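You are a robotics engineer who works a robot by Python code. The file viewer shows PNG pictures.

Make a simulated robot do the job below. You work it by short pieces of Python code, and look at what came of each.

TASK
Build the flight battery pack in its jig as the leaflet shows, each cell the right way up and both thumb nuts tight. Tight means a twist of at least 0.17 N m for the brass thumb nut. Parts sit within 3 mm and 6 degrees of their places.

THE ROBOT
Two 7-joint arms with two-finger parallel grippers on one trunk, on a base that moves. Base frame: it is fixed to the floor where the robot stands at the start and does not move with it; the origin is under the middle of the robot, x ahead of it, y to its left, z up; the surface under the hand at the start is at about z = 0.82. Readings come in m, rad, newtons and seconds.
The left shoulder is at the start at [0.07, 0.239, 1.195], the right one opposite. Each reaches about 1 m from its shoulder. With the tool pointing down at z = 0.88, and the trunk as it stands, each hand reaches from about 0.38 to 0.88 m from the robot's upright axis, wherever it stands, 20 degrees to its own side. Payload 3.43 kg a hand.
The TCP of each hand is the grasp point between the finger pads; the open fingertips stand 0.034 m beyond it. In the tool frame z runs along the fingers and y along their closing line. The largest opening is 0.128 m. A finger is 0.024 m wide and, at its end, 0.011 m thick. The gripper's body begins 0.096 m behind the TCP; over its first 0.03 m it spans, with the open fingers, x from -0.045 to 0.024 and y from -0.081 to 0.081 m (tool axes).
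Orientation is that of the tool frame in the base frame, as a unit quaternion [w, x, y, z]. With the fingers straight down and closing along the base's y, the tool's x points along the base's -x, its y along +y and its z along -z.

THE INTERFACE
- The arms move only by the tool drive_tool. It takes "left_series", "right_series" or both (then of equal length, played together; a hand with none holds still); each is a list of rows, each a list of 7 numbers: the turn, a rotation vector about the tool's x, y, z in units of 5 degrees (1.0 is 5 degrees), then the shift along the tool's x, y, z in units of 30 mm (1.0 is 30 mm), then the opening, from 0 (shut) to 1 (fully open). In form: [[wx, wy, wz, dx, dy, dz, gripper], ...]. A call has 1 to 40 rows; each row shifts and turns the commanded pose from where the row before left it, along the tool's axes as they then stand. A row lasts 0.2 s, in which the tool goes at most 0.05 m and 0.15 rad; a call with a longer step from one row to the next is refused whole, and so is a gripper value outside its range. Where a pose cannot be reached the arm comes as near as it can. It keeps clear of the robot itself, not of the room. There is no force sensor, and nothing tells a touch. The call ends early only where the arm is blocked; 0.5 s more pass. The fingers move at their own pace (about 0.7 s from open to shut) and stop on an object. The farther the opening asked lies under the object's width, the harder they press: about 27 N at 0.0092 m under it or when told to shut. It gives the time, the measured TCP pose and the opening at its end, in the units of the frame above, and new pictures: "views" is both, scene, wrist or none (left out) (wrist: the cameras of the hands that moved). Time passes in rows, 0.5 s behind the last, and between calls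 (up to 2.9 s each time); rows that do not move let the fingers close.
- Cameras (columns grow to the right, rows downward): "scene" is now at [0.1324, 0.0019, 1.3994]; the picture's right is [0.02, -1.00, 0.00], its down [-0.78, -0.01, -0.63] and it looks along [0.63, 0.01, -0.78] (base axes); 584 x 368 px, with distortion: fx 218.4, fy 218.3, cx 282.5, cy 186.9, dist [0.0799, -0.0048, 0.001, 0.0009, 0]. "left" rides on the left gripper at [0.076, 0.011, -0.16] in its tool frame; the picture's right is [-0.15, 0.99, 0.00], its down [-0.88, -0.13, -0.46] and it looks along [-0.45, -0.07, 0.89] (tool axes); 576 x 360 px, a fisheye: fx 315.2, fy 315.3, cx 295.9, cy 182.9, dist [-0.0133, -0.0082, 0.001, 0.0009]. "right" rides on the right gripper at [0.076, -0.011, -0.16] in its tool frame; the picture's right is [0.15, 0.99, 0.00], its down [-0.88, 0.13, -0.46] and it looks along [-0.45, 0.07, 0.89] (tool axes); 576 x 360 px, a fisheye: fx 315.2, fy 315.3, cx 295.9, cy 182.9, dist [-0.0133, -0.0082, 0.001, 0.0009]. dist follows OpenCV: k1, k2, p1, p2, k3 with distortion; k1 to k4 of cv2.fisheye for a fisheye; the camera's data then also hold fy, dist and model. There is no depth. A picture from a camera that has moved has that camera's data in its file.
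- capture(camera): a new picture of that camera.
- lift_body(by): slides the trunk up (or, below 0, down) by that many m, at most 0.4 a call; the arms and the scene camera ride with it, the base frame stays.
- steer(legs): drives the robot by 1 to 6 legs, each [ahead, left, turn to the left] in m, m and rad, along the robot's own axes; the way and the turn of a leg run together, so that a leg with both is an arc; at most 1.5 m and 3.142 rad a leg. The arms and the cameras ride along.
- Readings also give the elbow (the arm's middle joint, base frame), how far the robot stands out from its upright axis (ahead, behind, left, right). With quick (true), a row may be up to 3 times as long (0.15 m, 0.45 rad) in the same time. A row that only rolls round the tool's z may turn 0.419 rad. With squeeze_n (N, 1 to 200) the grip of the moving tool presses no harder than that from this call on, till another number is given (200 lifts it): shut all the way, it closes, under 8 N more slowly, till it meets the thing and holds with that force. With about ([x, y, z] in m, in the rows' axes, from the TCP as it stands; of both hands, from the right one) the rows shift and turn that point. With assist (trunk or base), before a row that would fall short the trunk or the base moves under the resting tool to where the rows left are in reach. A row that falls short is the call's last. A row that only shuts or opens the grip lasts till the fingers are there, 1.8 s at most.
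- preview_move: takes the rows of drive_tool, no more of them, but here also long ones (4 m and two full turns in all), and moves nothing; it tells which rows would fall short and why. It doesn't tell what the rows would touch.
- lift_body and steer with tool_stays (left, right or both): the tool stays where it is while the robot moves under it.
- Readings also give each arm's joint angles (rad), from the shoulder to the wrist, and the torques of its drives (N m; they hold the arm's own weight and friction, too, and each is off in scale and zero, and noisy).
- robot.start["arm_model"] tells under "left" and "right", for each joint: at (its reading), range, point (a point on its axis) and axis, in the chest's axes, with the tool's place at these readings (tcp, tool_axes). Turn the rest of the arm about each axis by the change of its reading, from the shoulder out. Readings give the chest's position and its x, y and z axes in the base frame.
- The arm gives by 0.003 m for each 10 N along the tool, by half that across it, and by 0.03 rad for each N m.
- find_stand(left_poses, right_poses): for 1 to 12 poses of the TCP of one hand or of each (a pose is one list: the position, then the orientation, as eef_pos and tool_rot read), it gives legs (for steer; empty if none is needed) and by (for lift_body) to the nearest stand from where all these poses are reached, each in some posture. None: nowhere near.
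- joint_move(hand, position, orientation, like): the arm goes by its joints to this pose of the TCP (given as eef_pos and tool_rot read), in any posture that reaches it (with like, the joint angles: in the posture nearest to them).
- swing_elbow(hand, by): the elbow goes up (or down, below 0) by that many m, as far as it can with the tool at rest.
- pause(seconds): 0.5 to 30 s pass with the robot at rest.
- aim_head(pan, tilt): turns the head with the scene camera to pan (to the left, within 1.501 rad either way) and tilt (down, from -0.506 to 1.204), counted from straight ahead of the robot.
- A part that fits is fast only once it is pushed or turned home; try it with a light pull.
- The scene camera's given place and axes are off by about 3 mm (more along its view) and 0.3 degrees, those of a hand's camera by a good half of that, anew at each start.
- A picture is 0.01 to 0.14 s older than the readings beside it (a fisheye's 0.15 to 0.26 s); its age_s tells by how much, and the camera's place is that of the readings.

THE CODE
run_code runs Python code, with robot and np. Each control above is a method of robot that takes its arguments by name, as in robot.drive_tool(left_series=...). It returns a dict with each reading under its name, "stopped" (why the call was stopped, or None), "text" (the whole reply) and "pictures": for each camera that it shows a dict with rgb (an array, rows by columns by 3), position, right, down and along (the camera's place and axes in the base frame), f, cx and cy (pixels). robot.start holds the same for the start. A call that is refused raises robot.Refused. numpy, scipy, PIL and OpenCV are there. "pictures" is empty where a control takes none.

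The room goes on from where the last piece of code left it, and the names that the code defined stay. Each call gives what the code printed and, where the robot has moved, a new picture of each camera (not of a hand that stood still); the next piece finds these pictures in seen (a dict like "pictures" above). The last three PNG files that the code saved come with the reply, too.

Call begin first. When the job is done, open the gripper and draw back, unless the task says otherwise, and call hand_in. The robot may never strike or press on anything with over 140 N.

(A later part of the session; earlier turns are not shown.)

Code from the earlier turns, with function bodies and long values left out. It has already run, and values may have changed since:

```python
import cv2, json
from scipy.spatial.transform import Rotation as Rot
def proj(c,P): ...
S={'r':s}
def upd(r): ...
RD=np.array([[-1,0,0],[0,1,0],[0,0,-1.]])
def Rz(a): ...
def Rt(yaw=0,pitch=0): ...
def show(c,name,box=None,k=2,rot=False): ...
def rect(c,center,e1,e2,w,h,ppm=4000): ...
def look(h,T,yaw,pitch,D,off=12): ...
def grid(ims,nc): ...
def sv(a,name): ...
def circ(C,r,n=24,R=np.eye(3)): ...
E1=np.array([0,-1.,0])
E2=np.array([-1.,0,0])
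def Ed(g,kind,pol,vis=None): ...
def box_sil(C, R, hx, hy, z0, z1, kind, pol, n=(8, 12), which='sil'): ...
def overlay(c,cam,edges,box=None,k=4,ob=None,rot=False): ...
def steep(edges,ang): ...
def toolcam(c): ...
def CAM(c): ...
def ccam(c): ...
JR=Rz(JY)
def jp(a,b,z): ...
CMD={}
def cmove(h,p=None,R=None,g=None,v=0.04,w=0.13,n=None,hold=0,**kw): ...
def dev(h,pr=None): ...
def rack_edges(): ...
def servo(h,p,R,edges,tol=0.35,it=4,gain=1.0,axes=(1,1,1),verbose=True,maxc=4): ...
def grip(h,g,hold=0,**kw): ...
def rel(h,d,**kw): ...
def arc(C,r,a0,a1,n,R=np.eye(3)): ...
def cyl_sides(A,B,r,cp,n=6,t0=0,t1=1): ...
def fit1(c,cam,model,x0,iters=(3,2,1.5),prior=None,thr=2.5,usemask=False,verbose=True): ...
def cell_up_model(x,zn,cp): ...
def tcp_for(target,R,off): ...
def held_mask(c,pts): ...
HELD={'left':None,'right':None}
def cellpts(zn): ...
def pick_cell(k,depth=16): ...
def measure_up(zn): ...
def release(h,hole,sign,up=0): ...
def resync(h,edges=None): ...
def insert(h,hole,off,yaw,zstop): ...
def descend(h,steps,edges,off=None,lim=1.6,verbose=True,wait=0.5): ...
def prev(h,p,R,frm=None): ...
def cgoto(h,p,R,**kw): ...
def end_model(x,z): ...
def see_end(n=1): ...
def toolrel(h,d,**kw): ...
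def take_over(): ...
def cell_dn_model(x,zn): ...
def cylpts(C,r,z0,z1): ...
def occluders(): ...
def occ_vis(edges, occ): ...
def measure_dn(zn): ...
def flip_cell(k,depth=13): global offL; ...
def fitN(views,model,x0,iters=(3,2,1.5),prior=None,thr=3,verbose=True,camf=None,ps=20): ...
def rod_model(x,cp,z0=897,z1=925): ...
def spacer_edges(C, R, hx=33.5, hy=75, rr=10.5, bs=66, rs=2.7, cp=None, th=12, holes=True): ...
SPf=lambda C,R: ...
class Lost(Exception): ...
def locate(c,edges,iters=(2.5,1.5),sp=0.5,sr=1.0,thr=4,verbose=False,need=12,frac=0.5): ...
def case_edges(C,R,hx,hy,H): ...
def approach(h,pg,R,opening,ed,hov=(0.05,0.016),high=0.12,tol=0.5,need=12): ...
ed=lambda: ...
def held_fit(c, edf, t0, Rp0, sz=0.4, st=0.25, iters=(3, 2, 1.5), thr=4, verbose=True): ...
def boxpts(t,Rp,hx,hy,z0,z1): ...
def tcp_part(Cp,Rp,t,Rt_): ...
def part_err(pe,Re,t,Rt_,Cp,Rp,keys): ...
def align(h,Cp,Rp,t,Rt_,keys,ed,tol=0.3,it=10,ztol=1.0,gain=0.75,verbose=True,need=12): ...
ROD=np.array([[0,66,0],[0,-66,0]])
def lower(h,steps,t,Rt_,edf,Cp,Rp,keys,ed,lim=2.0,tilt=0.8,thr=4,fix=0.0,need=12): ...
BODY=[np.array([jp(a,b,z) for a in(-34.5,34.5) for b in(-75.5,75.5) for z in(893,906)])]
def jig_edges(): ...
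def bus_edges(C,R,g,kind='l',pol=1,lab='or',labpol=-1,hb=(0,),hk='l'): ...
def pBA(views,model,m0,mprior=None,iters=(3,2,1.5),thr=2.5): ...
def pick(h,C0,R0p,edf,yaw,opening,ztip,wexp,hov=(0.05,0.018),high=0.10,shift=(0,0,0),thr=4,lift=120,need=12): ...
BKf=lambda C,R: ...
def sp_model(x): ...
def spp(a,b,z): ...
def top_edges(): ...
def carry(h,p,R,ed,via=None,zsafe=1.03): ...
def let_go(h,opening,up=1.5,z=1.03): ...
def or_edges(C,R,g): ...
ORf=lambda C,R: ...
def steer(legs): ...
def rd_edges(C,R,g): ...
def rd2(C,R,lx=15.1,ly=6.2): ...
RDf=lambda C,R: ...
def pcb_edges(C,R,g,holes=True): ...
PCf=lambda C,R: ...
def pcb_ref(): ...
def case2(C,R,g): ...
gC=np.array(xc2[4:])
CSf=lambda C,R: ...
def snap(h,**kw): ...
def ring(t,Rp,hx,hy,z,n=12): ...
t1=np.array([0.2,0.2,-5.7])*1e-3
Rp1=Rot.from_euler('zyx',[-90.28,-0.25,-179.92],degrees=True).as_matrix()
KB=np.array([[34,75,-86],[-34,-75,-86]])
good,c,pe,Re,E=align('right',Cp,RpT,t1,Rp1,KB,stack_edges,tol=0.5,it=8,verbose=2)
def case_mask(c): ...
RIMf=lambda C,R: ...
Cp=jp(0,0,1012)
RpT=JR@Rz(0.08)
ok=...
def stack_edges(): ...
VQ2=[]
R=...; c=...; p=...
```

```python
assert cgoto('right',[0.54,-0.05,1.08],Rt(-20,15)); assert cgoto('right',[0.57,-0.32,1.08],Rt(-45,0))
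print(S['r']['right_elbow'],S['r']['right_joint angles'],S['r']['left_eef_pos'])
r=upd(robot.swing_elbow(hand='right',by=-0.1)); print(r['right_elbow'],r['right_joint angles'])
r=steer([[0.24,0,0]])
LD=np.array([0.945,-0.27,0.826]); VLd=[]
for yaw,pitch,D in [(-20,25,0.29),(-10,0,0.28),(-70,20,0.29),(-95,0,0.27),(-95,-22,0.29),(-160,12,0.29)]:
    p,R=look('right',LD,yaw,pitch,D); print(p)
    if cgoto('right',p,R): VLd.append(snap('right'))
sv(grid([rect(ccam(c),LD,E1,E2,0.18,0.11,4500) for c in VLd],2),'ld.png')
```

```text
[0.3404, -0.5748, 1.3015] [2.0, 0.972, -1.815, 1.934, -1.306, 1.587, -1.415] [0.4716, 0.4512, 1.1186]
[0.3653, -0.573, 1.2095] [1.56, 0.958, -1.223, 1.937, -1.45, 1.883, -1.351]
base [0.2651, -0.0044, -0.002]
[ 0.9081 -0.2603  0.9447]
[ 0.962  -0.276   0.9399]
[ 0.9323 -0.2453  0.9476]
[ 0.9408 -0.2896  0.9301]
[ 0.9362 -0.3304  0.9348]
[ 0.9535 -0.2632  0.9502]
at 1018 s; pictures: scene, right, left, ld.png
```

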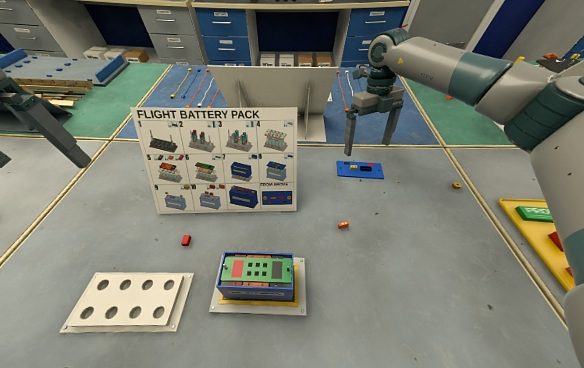

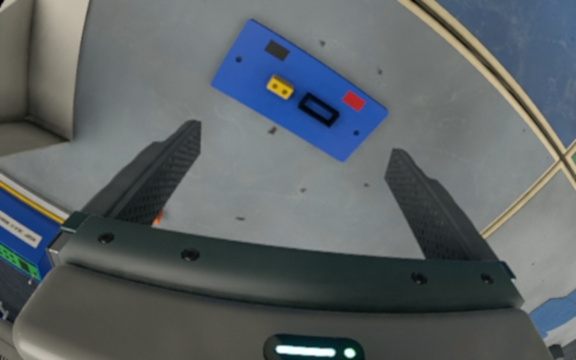

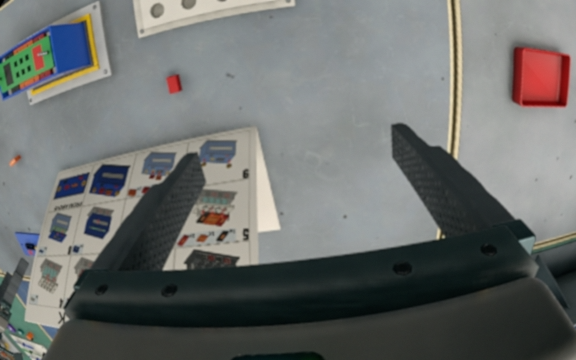

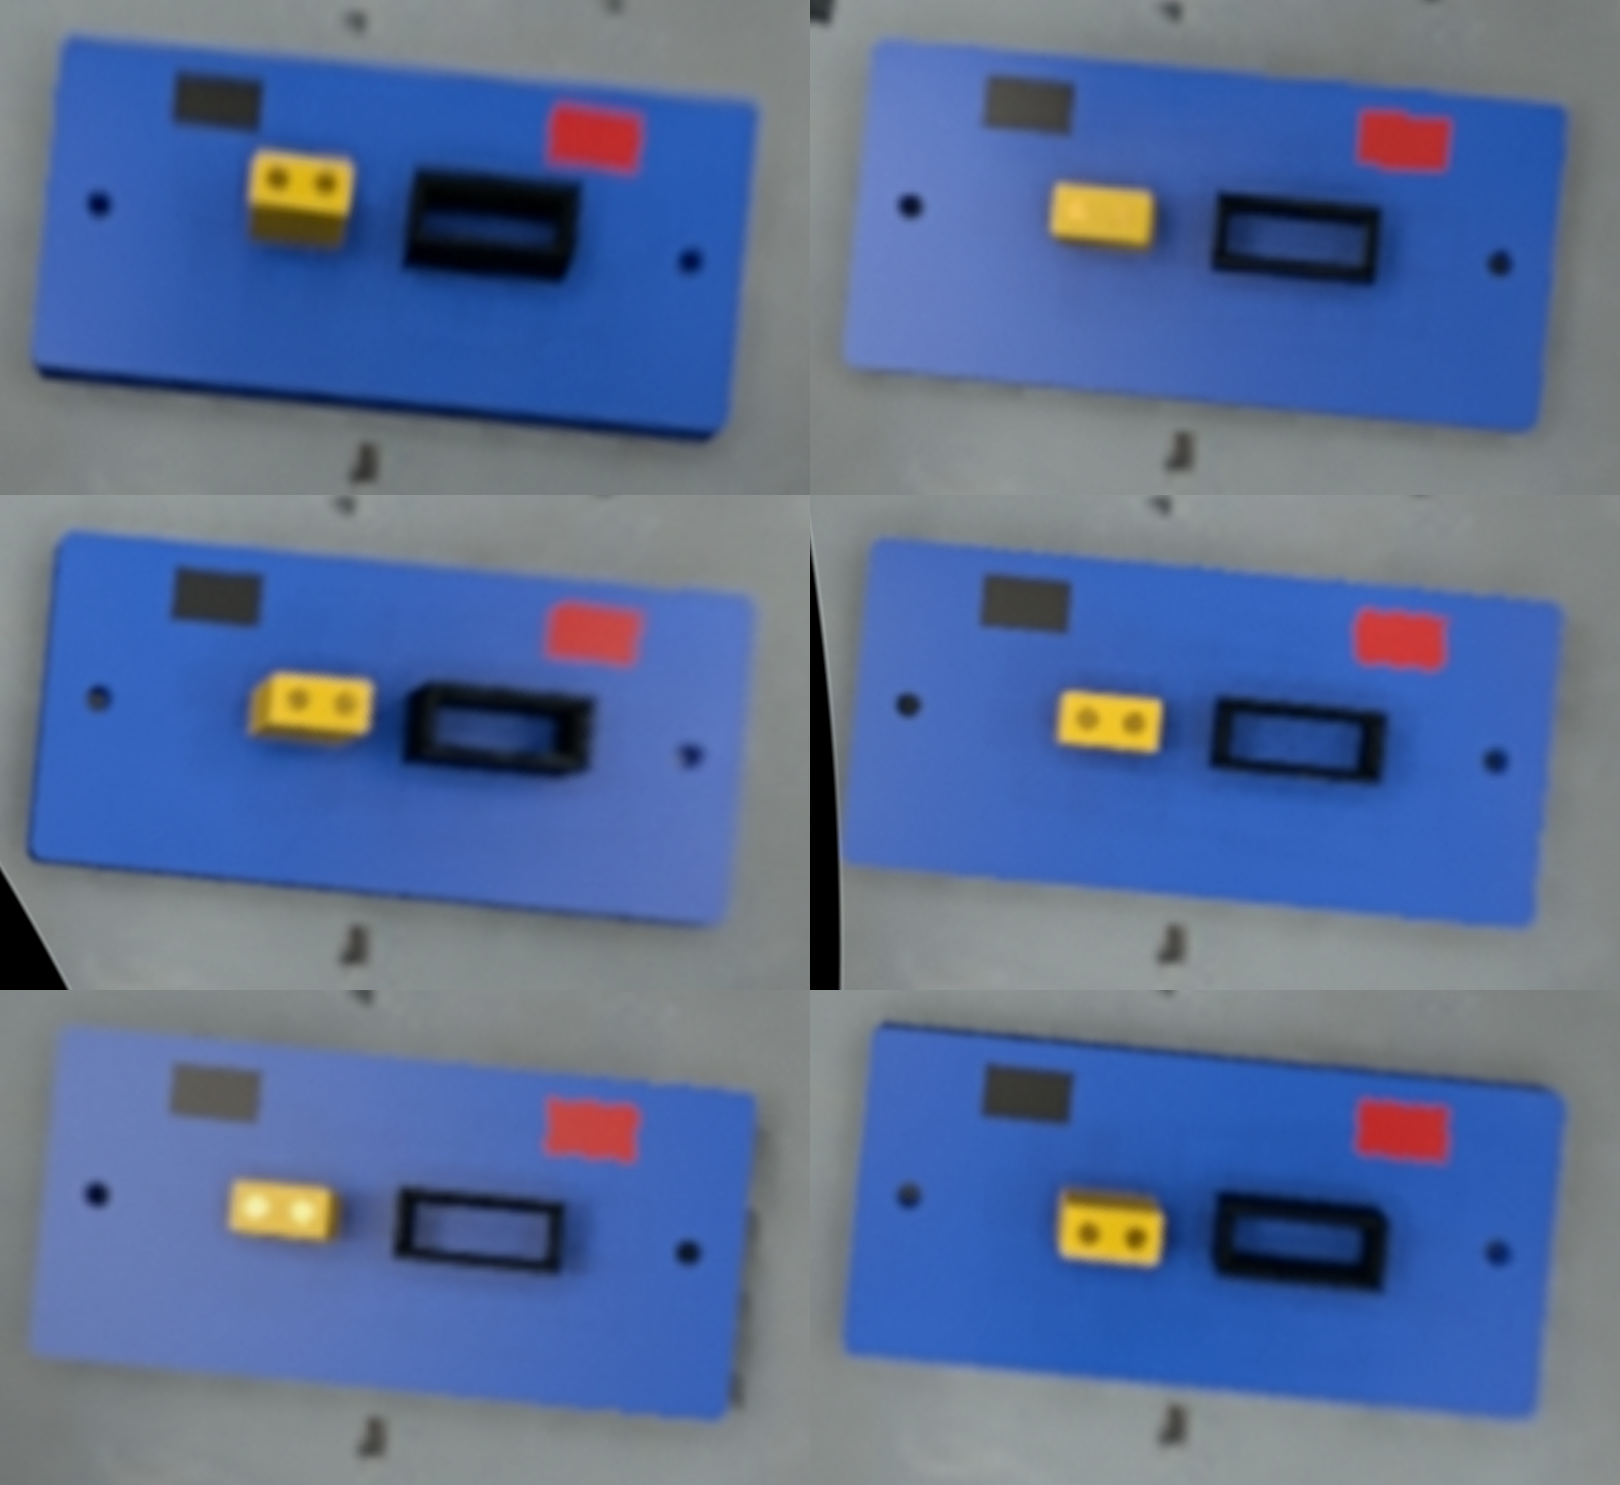

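```python
def lid_edges(C,R,g,holes=True,outline=True):
    hx,hy,bs,rs,ma,mb_,mx,my=g[:8]; m_=lambda *v:C+R@np.array(v)*1e-3
    out=box_sil(C,R,hx*1e-3,hy*1e-3,0,0,'blu',-1,n=(10,14),which='far') if outline else []
    out+=box_sil(m_(ma,-mb_,0),R,mx*1e-3,my*1e-3,0,0,'b',1,n=(5,7),which='top')
    out+=box_sil(m_(ma,mb_,0),R,mx*1e-3,my*1e-3,0,0,'or',-1,n=(5,7),which='top')
    if holes:
        for b in(bs,-bs): out.append(Ed(circ(m_(0,b,0),rs*1e-3,14,R),'b',1))
    return out
def conn_edges(C,R,g):
    a,b,hx,hy,H=g; return box_sil(C+R@np.array([a,b,0])*1e-3,R,hx*1e-3,hy*1e-3,0,H*1e-3,'or',-1,n=(6,8))
def hold_edges(C,R,g):
    a,b,hx,hy,H,ix,iy=g; C2=C+R@np.array([a,b,0])*1e-3
    out=box_sil(C2,R,hx*1e-3,hy*1e-3,0,H*1e-3,'b',1,n=(6,10))
    for e in box_sil(C2,R,ix*1e-3,iy*1e-3,H*1e-3,0,'b',-1,n=(5,9)):
        out.append(e)
    return out
def lid_all(x):
    C,R=x[:3]*1e-3,Rz(x[3]); return lid_edges(C,R,x[4:12])+conn_edges(C,R,x[12:17])+hold_edges(C,R,x[17:24])
xl,obs=pBA(VLd,lid_all,[948.4,-267.6,826,174.5,37,78,66,2.6,-25,42,6.2,9.8, 0,-21,6.3,11,14, 0,21,8.3,18.3,9,5,15],thr=3,iters=(3,2,1.5))
sv(grid([overlay(c,CAM(c),lid_all(xl),k=4,ob=o) for c,o in zip(VLd,obs)],3),'ld2.png')
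fitN(VLd,lambda x,cp:box_sil(xl[:3]*1e-3,Rz(xl[3]),xl[4]*1e-3,xl[5]*1e-3,-x[0]*1e-3,0,'r',1),[6],thr=3);
```

```text
m [ 947.75 -267.52  826.36  174.45   36.66   77.62   65.72    2.4   -24.98   41.86    5.83    9.83   -0.13  -21.84    5.19   10.24   11.89   -0.08
   20.06    7.74   17.7     8.07    5.24   15.17]
sd [0.26 0.26 0.66 0.05 0.11 0.19 0.17 0.05 0.09 0.12 0.06 0.07 0.09 0.1  0.1  0.09 0.32 0.07 0.09 0.07 0.09 0.26 0.07 0.1 ]
med [0.17, 0.1, 0.13, 0.12, 0.12, 0.12] [192, 198, 183, 209, 211, 196]
 fit [6.01] sd [0.34] n 225 med 0.21
at 1018 s; pictures: none, as the robot has not moved
```

```python
gL=xl[4:].copy()
LDf=lambda C,R:lid_edges(C,R,gL[:8],holes=False)+conn_edges(C,R,gL[8:13])+hold_edges(C,R,gL[13:20])
C0,R0p=xl[:3]*1e-3,Rz(xl[3]); resync('right')
t1,Rp1,c,ob=pick('right',C0,R0p,LDf,xl[3]-270,88,C0[2]-0.0049,73.5,thr=3,hov=(0.045,0.018),high=0.08,lift=100)
sv(overlay(c,toolcam(c),LDf(t1,Rp1),k=4,ob=ob),'ld3.png'); print(np.degrees(Rot.from_matrix(Rp1).as_euler('zyx')))
```

```text
hover 0.045 err [-0.17 -0.83 -0.14] [-0.21 -0.13 -0.09] d [-0.1 -0.6 -0.1 -0.5  0.1  0.5] n 183
 hover 0.018 err [-0.2   0.05 -0.48] [-0.31  0.04 -0.06] d [-0.1  0.1 -0.1  0.2  0.   0.3] n 183
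 down err [-0.45 -0.05  0.18] [-0.33 -0.01 -0.03]
 width 0.0727 t0 [ 0.27  0.42 29.28]
 fit [-0.08  0.02 -0.1   0.03 -0.11  0.03] n 167 / 272 med 0.12
 fit [-0.13  0.05  0.05  0.02 -0.12  0.02] n 167 / 272 med 0.11
 in hand [ 0.13  0.05 29.33] w 0.0727
[  90.0173   -0.2105 -179.9356]
at 1033 s; pictures: scene, right, ld3.png
```

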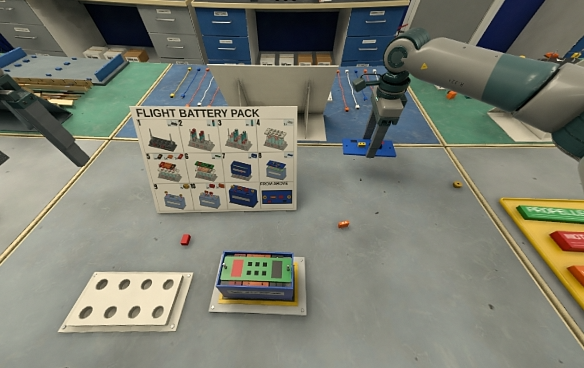

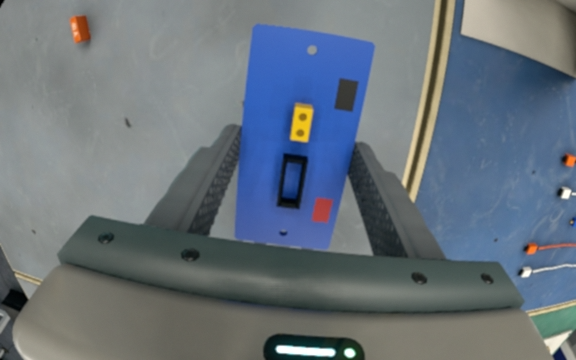

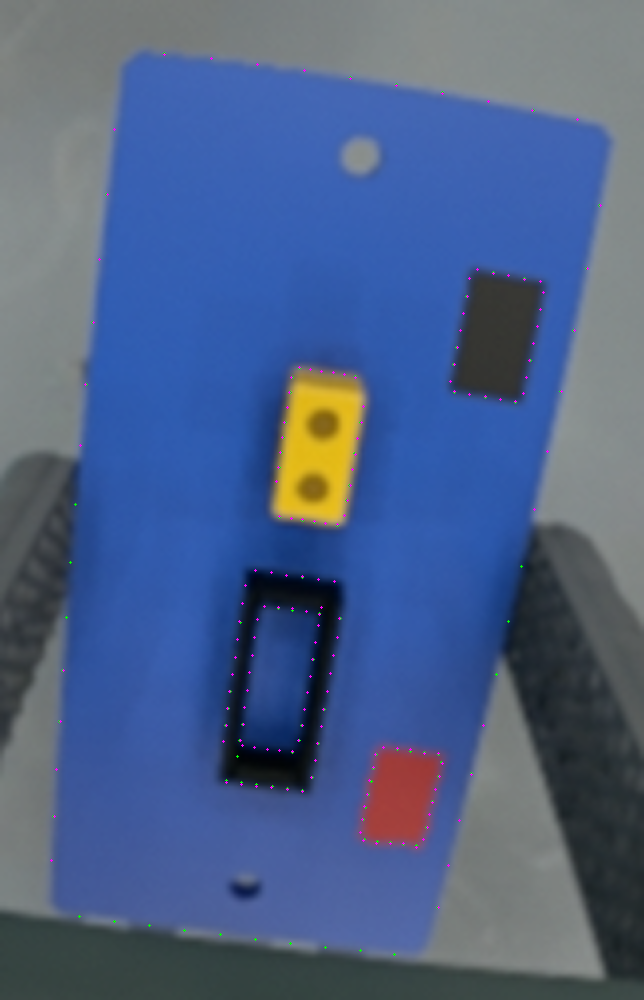

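```python
HELD['right']=boxpts(t1,Rp1,38,79,-7,1)
assert cgoto('right',[0.86,-0.27,1.05],Rt(-140,0),v=0.03,w=0.1)
r=steer([[-0.245,0,0]])
assert cgoto('right',[0.6,-0.15,1.04],Rt(-200,0),v=0.03,w=0.1)
c=snap('right'); t1,Rp1,ob=held_fit(c,LDf,t1,Rp1,thr=3); print(t1)
Cp=jp(-0.1,-0.1,953.5); RpT=JR.copy(); p,R=tcp_part(Cp,RpT,t1,Rp1); print(p,Rot.from_matrix(R@RD.T).as_euler('zyx',degrees=True))
carry('right',p,R,stack_edges)
good,c,pe,Re,E=align('right',Cp,RpT,t1,Rp1,ROD,stack_edges,tol=0.4,it=8,verbose=2)
print(S['r']['right_joint angles'])
sv(overlay(c,CAM(c),stack_edges(),k=4,ob=c['ob'],box=(170,0,440,260)),'ld4.png')
```

```text
base [0.0142, 0.0011, 0.001]
 fit [ 0.01  0.03  0.03  0.09 -0.04 -0.01] n 167 / 272 med 0.14
[0.0001 0.0001 0.0294]
[0.5621 0.0594 0.9829] [87.9924  0.1499  0.1722]
 locate [ 0.41 -0.07  0.03 -0.09 -0.61 -0.02] 22 of 22 med 0.05
 locate [ 0.26  0.34 -0.02  0.43 -0.35  0.01] 20 of 20 med 0.09
  align 0 [[1.02, 0.11, -0.93], [0.87, 0.11, -1.11]] n 20 d [ 0.6  0.2  0.1  0.3 -0.8 -0.1]
  align 1 [[-0.58, 0.18, -0.59], [0.4, 0.19, -0.69]] n 20 d [-0.1 -0.2  0.  -0.3  0.1  0. ]
  align 2 [[0.0, 0.11, 0.16], [-0.1, 0.11, 0.24]] n 21 d [ 0.1  0.6 -0.   0.7 -0.1 -0.1]
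[2.025, 0.068, -2.073, 1.707, -1.131, 1.086, 3.019]
at 1051 s; pictures: scene, right, left, ld4.png
```

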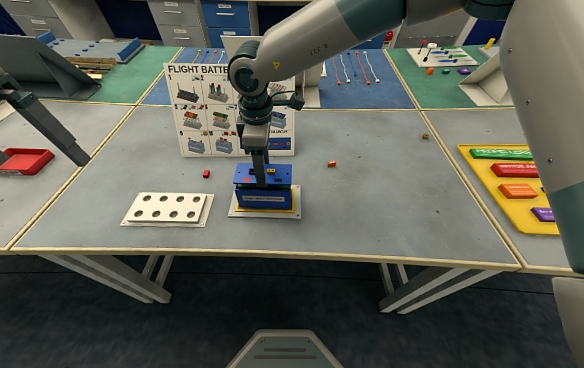

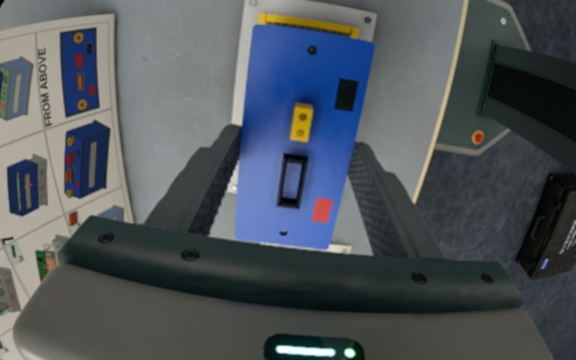

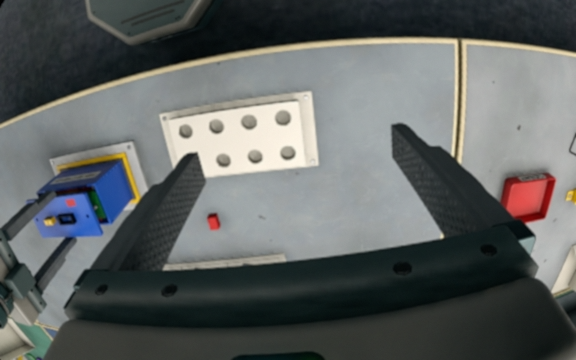

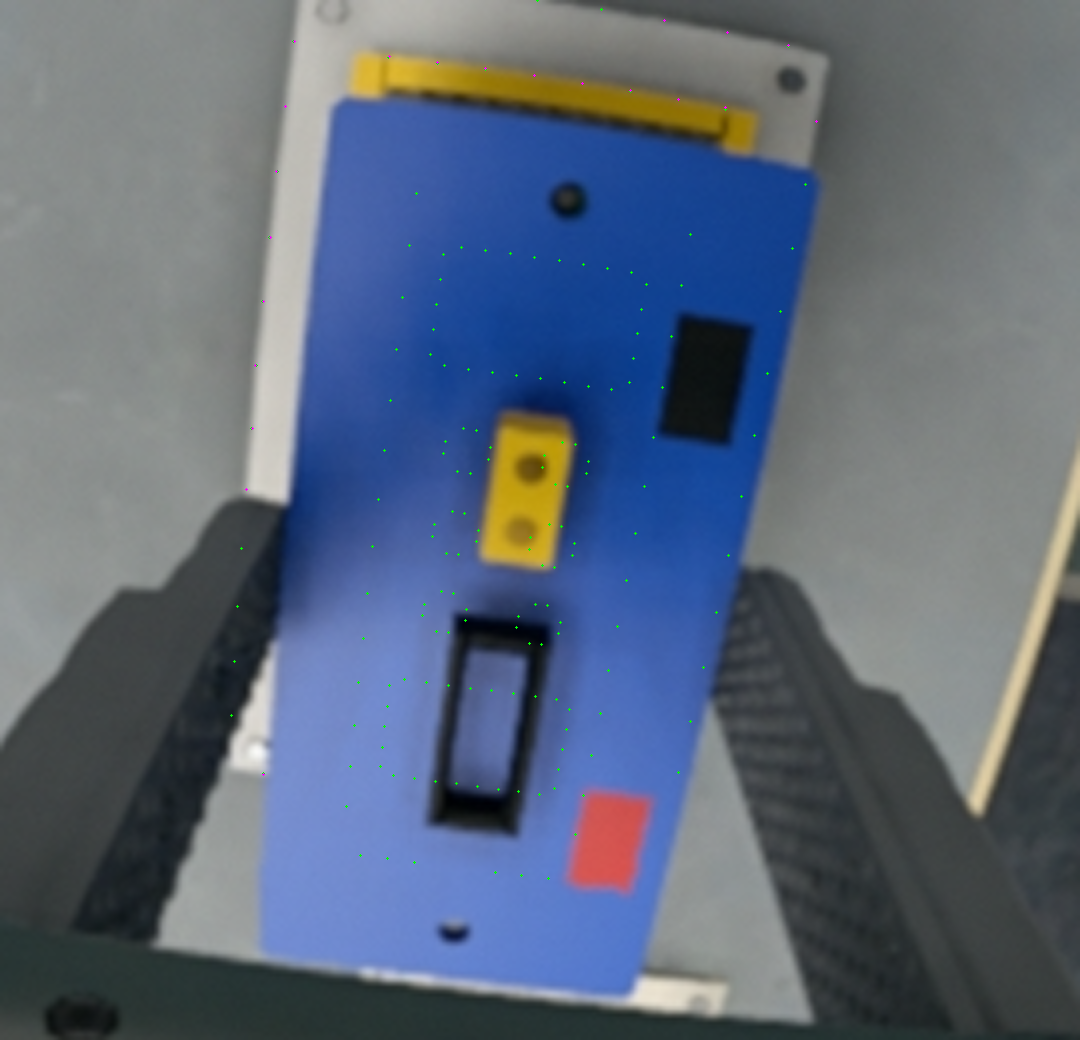

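```python
ok,c,pe,Re=lower('right',[2,2,2,2,3,4],t1,Rp1,LDf,Cp,RpT,ROD,stack_edges,lim=2.0,tilt=1.2,thr=3,fix=0.4)
show(c,'ld4.png',(200,0,420,260),4); print(S['r']['right_joint angles'])
if ok:
    ok,c,pe,Re=lower('right',[5,3,2,1.5,1.5,1.5],t1,Rp1,LDf,Cp,RpT,ROD,stack_edges,lim=2.0,tilt=1.5,thr=3,fix=0.4)
    show(c,'ld5.png',(200,0,420,260),4)
```

```text
down 2 lag z 0.1 z 951.8 xy [[-0.64, 0.2], [-0.88, 0.2]] slip [-0.   0.   0.2] tilt [-0.1 -0.4  0. ] w 0.0727
  down 2 lag z -0.3 z 949.4 xy [[-0.45, -0.68], [-0.59, -0.68]] slip [0.  0.  0.1] tilt [-0.1 -0.3  0. ] w 0.0727
  down 2 lag z -0.5 z 947.1 xy [[-0.29, -0.15], [-0.46, -0.15]] slip [0.  0.  0.1] tilt [-0.1 -0.4  0. ] w 0.0727
  down 2 lag z 0.6 z 946.3 xy [[0.51, 0.06], [0.39, 0.06]] slip [0.  0.  0.1] tilt [-0.1 -0.3  0. ] w 0.0727
  down 3 lag z 1.0 z 943.7 xy [[-0.06, -0.01], [-0.17, -0.01]] slip [0.  0.  0.2] tilt [-0.1 -0.3  0. ] w 0.0727
  down 4 lag z -0.2 z 938.4 xy [[0.06, -0.29], [-0.18, -0.29]] slip [0.  0.  0.1] tilt [-0.  -0.3  0. ] w 0.0727
[2.014, 0.056, -2.103, 1.709, -1.14, 1.051, 3.023]
  down 5 lag z -0.4 z 933.0 xy [[0.39, -0.05], [0.28, -0.05]] slip [0.  0.  0.2] tilt [ 0.1 -0.4  0. ] w 0.0727
  down 3 lag z -0.2 z 930.2 xy [[-0.3, -0.21], [-0.33, -0.21]] slip [0.  0.  0.2] tilt [ 0.1 -0.4  0. ] w 0.0727
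  down 2 lag z 0.0 z 928.4 xy [[-0.26, -0.02], [-0.51, -0.02]] slip [0.  0.  0.1] tilt [ 0.1 -0.4  0. ] w 0.0727
  down 1.5 lag z 1.2 z 928.1 xy [[-0.23, 0.28], [-0.4, 0.28]] slip [ 0.1 -0.  -0. ] tilt [ 0.1 -0.3  0. ] w 0.0727
  down 1.5 lag z 2.7 z 928.1 xy [[-0.22, 0.3], [-0.39, 0.3]] slip [ 0.1 -0.   0. ] tilt [ 0.1 -0.3  0. ] w 0.0727
at 1064 s; pictures: scene, right, ld4.png, ld5.png
```

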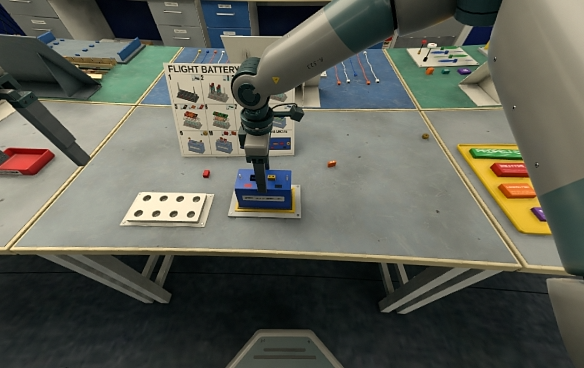

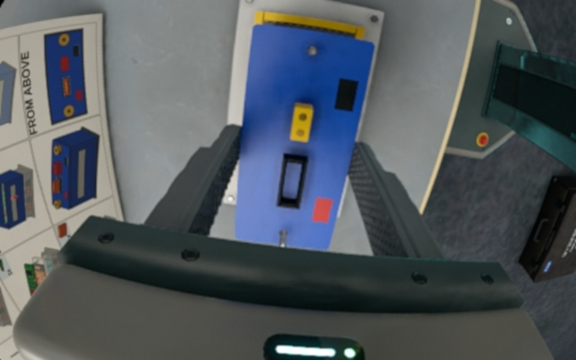

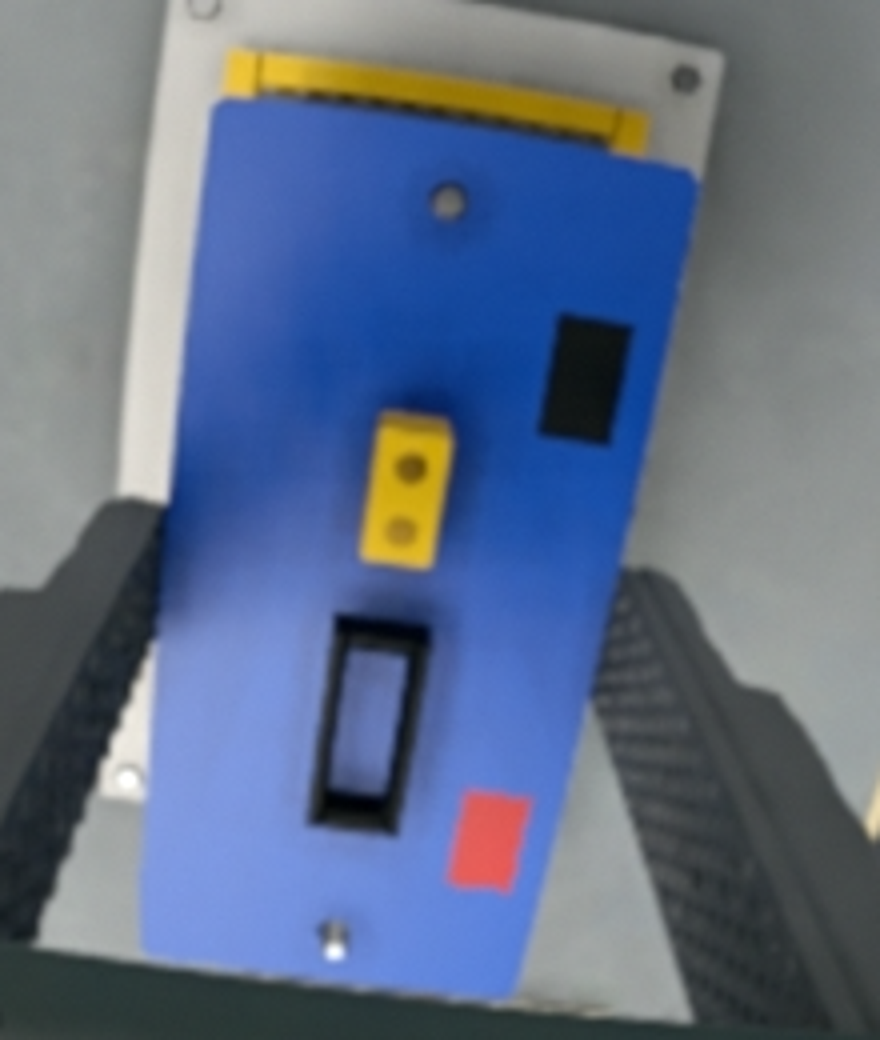

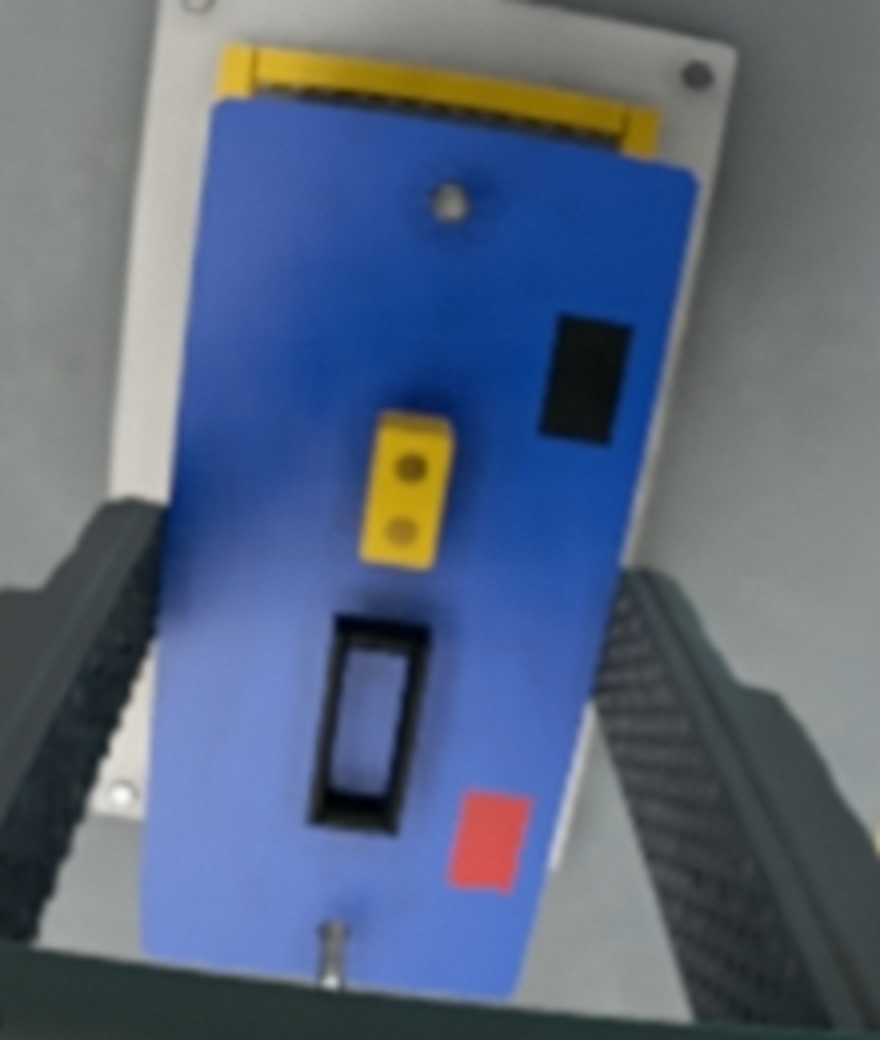

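```python
let_go('right',88,up=2.5)
BODY[:]=[np.array([jp(a,b,z) for a in(-38.5,38.5) for b in(-79.5,79.5) for z in(836.5,928.5)])]
resync('right',jig_edges)
VT=[]
for yaw,pitch,D in [(-240,10,0.26),(-180,25,0.26),(-130,0,0.26),(-90,25,0.26),(-30,0,0.26),(0,35,0.27),(0,55,0.26)]:
    p,R=look('right',jp(0,0,930),yaw,pitch,D); p[2]=max(p[2],1.005)
    if cgoto('right',p,R,g=1.0):
        c=snap('right'); VT.append(c)
JE=jig_edges()
xt,obs=pBA(VT,lambda x:steep(LDf(jp(*x[:3]),JR@Rz(x[3])),55)+JE,[0,0,928,0],thr=3,iters=(2.5,1.5))
ims=[]
for c in VT[-2:]:
    for b in(66,-66):
        im=rect(ccam(c),jp(0,b,935),-JR[:,1],np.array([0,0,-1.]),0.03,0.04,15000)
        for z in range(920,955,5):
            y=int((955-z)*15); cv2.line(im,(0,y),(30,y),(0,255,0),1); cv2.putText(im,str(z),(32,y+4),0,0.5,(0,255,0),1)
        cv2.line(im,(225,0),(225,40),(0,255,0),1); ims.append(im)
sv(grid(ims,4),'rods.png'); show(c,'front.png',(150,20,440,220),5,rot=True)
```

```text
m [ -0.02   0.03 928.2   -0.02]
sd [0.09 0.11 0.2  0.05]
med [0.12, 0.17, 0.14, 0.2, 0.12, 0.15, 0.05] [191, 187, 219, 191, 198, 172, 8]
at 1085 s; pictures: scene, right, rods.png, front.png
```

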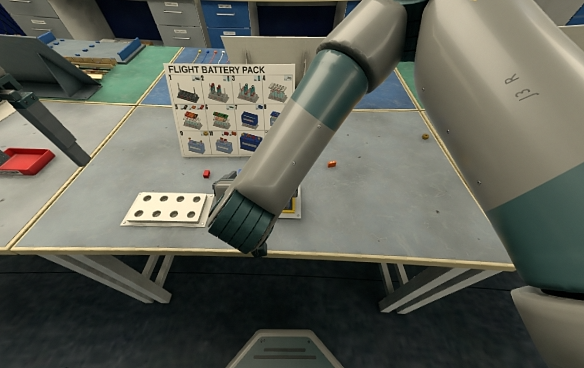

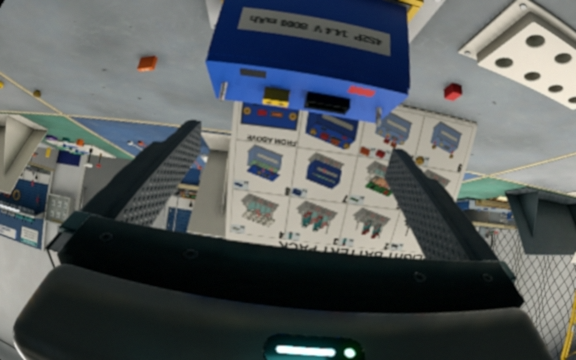

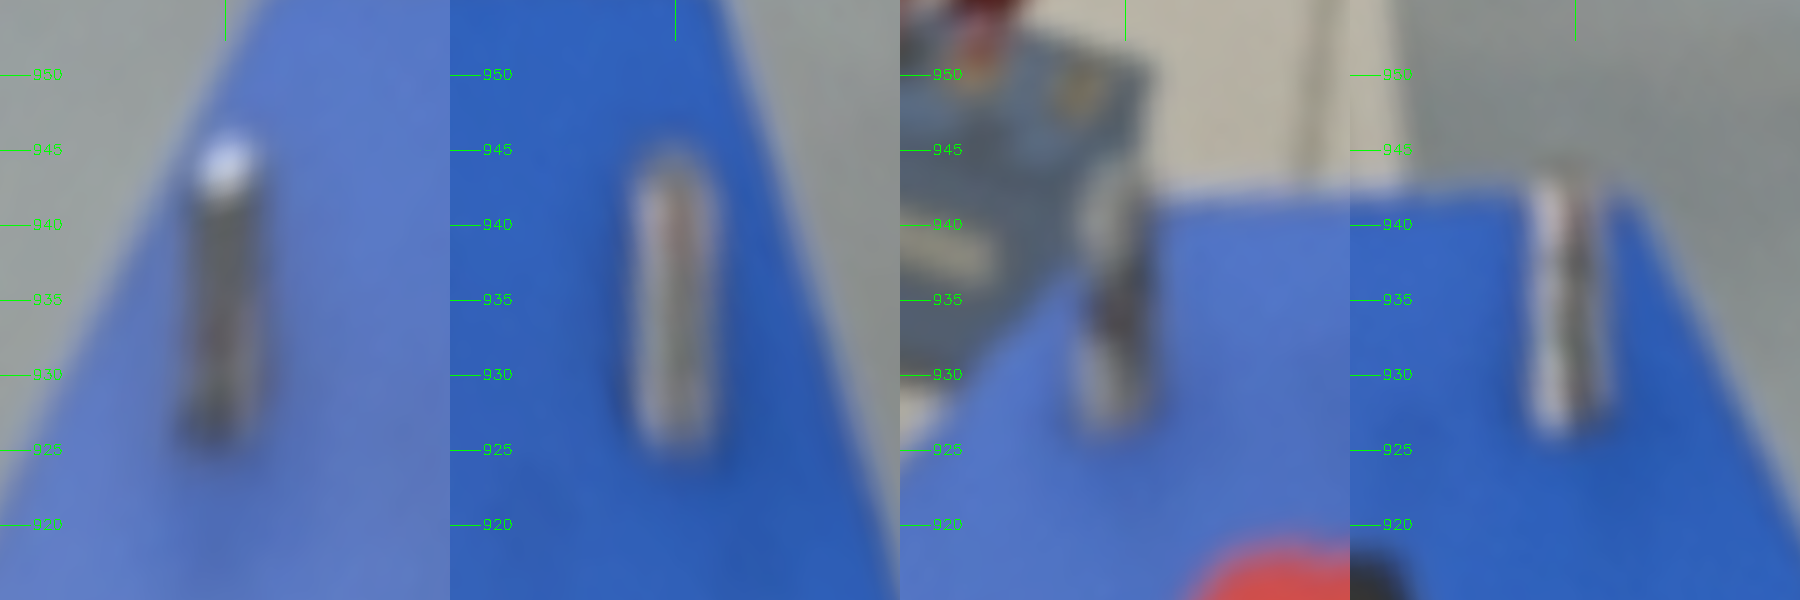

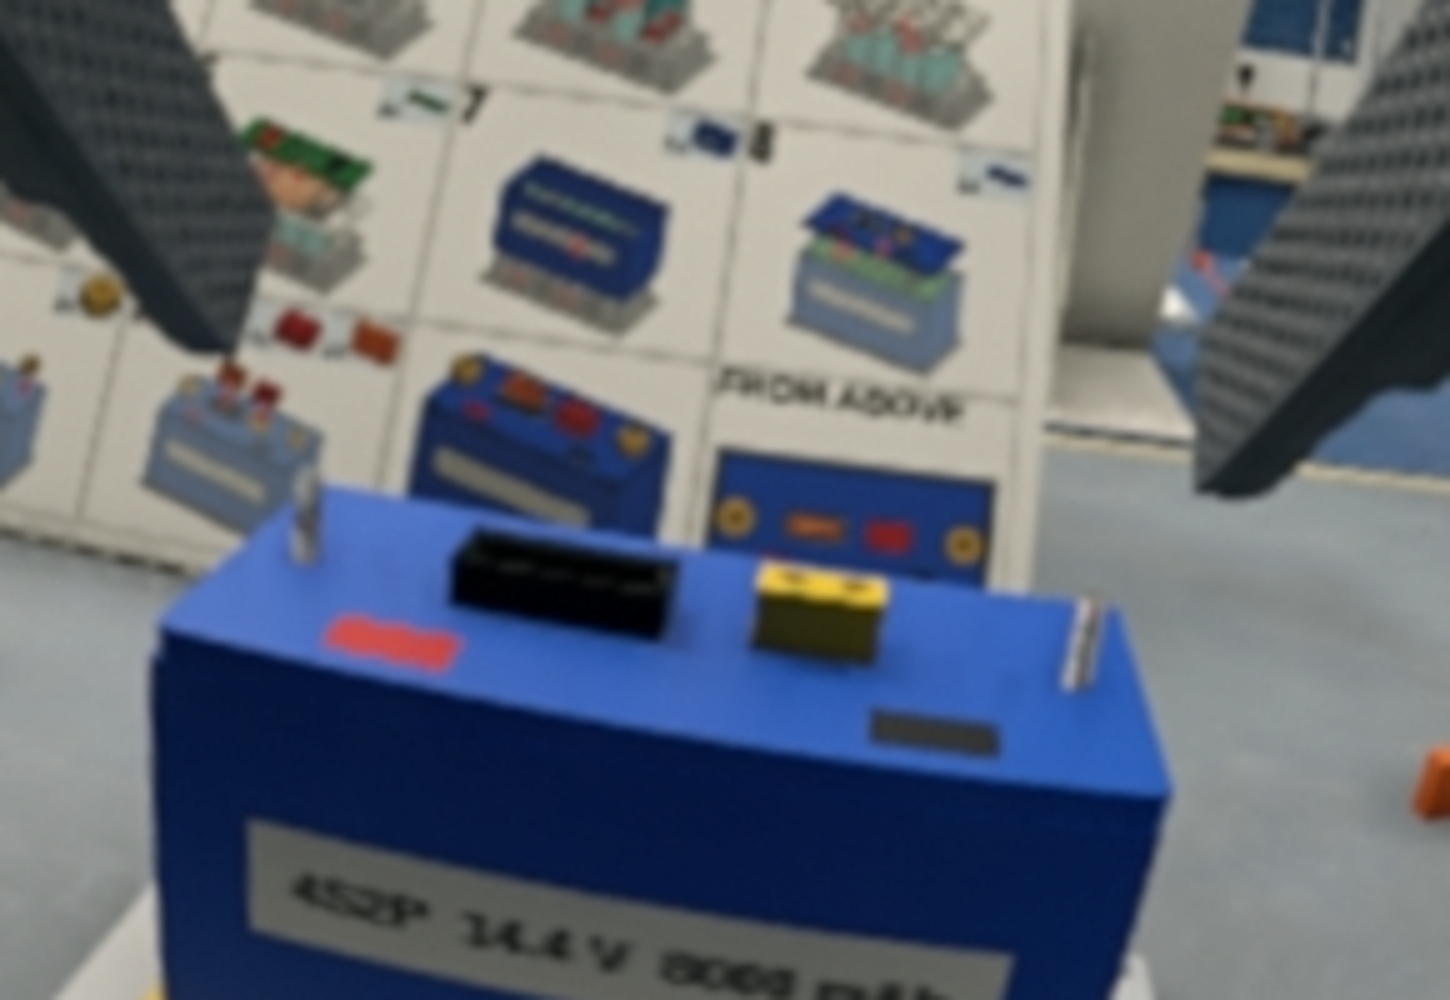

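```python
def lid_ref(): return steep(occ_vis(LDf(jp(*xt[:3]),JR@Rz(xt[3])),[]),55)
def pack_edges(): return jig_edges()+lid_ref()
assert cgoto('right',[0.52,0.0,1.09],Rt(-10,25)); assert cgoto('right',[0.57,-0.36,1.08],Rt(-45,0))
r=upd(robot.swing_elbow(hand='right',by=-0.1)); print(r['right_elbow'],r['right_joint angles'])
r=steer([[0.24,0,0]])
NT=np.array([0.875,-0.562,0.83]); VN=[]
for yaw,pitch,D in [(-45,0,0.27),(-20,40,0.25),(-80,30,0.25),(-120,0,0.24),(-170,15,0.25),(-90,-22,0.26)]:
    p,R=look('right',NT,yaw,pitch,D); print(p)
    if cgoto('right',p,R): VN.append(snap('right',n=3))
def crop_at(c,P,half=22,k=12,rot=True):
    u=proj(CAM(c),P); x0,y0=int(u[0])-half,int(u[1])-half
    im=cv2.resize(c['rgb'][max(y0,0):y0+2*half,max(x0,0):x0+2*half],None,fx=k,fy=k,interpolation=cv2.INTER_CUBIC); return im[::-1,::-1].copy() if rot else im
sv(grid([crop_at(c,NT) for c in VN],3),'nut.png')
sv(grid([rect(ccam(c),NT,E1,E2,0.06,0.06,8000) for c in VN],3),'nut2.png')
```

```text
[0.3491, -0.5815, 1.1888] [1.506, 0.993, -1.122, 1.874, -1.482, 1.96, -1.464]
base [0.2549, 0.0027, 0.003]
[ 0.8873 -0.5778  0.9341]
[ 0.8407 -0.5511  0.9102]
[ 0.8698 -0.5411  0.9152]
[ 0.8611 -0.5841  0.9048]
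[ 0.8734 -0.5608  0.9179]
[ 0.873  -0.6177  0.9092]
at 1110 s; pictures: scene, right, left, nut.png, nut2.png
```

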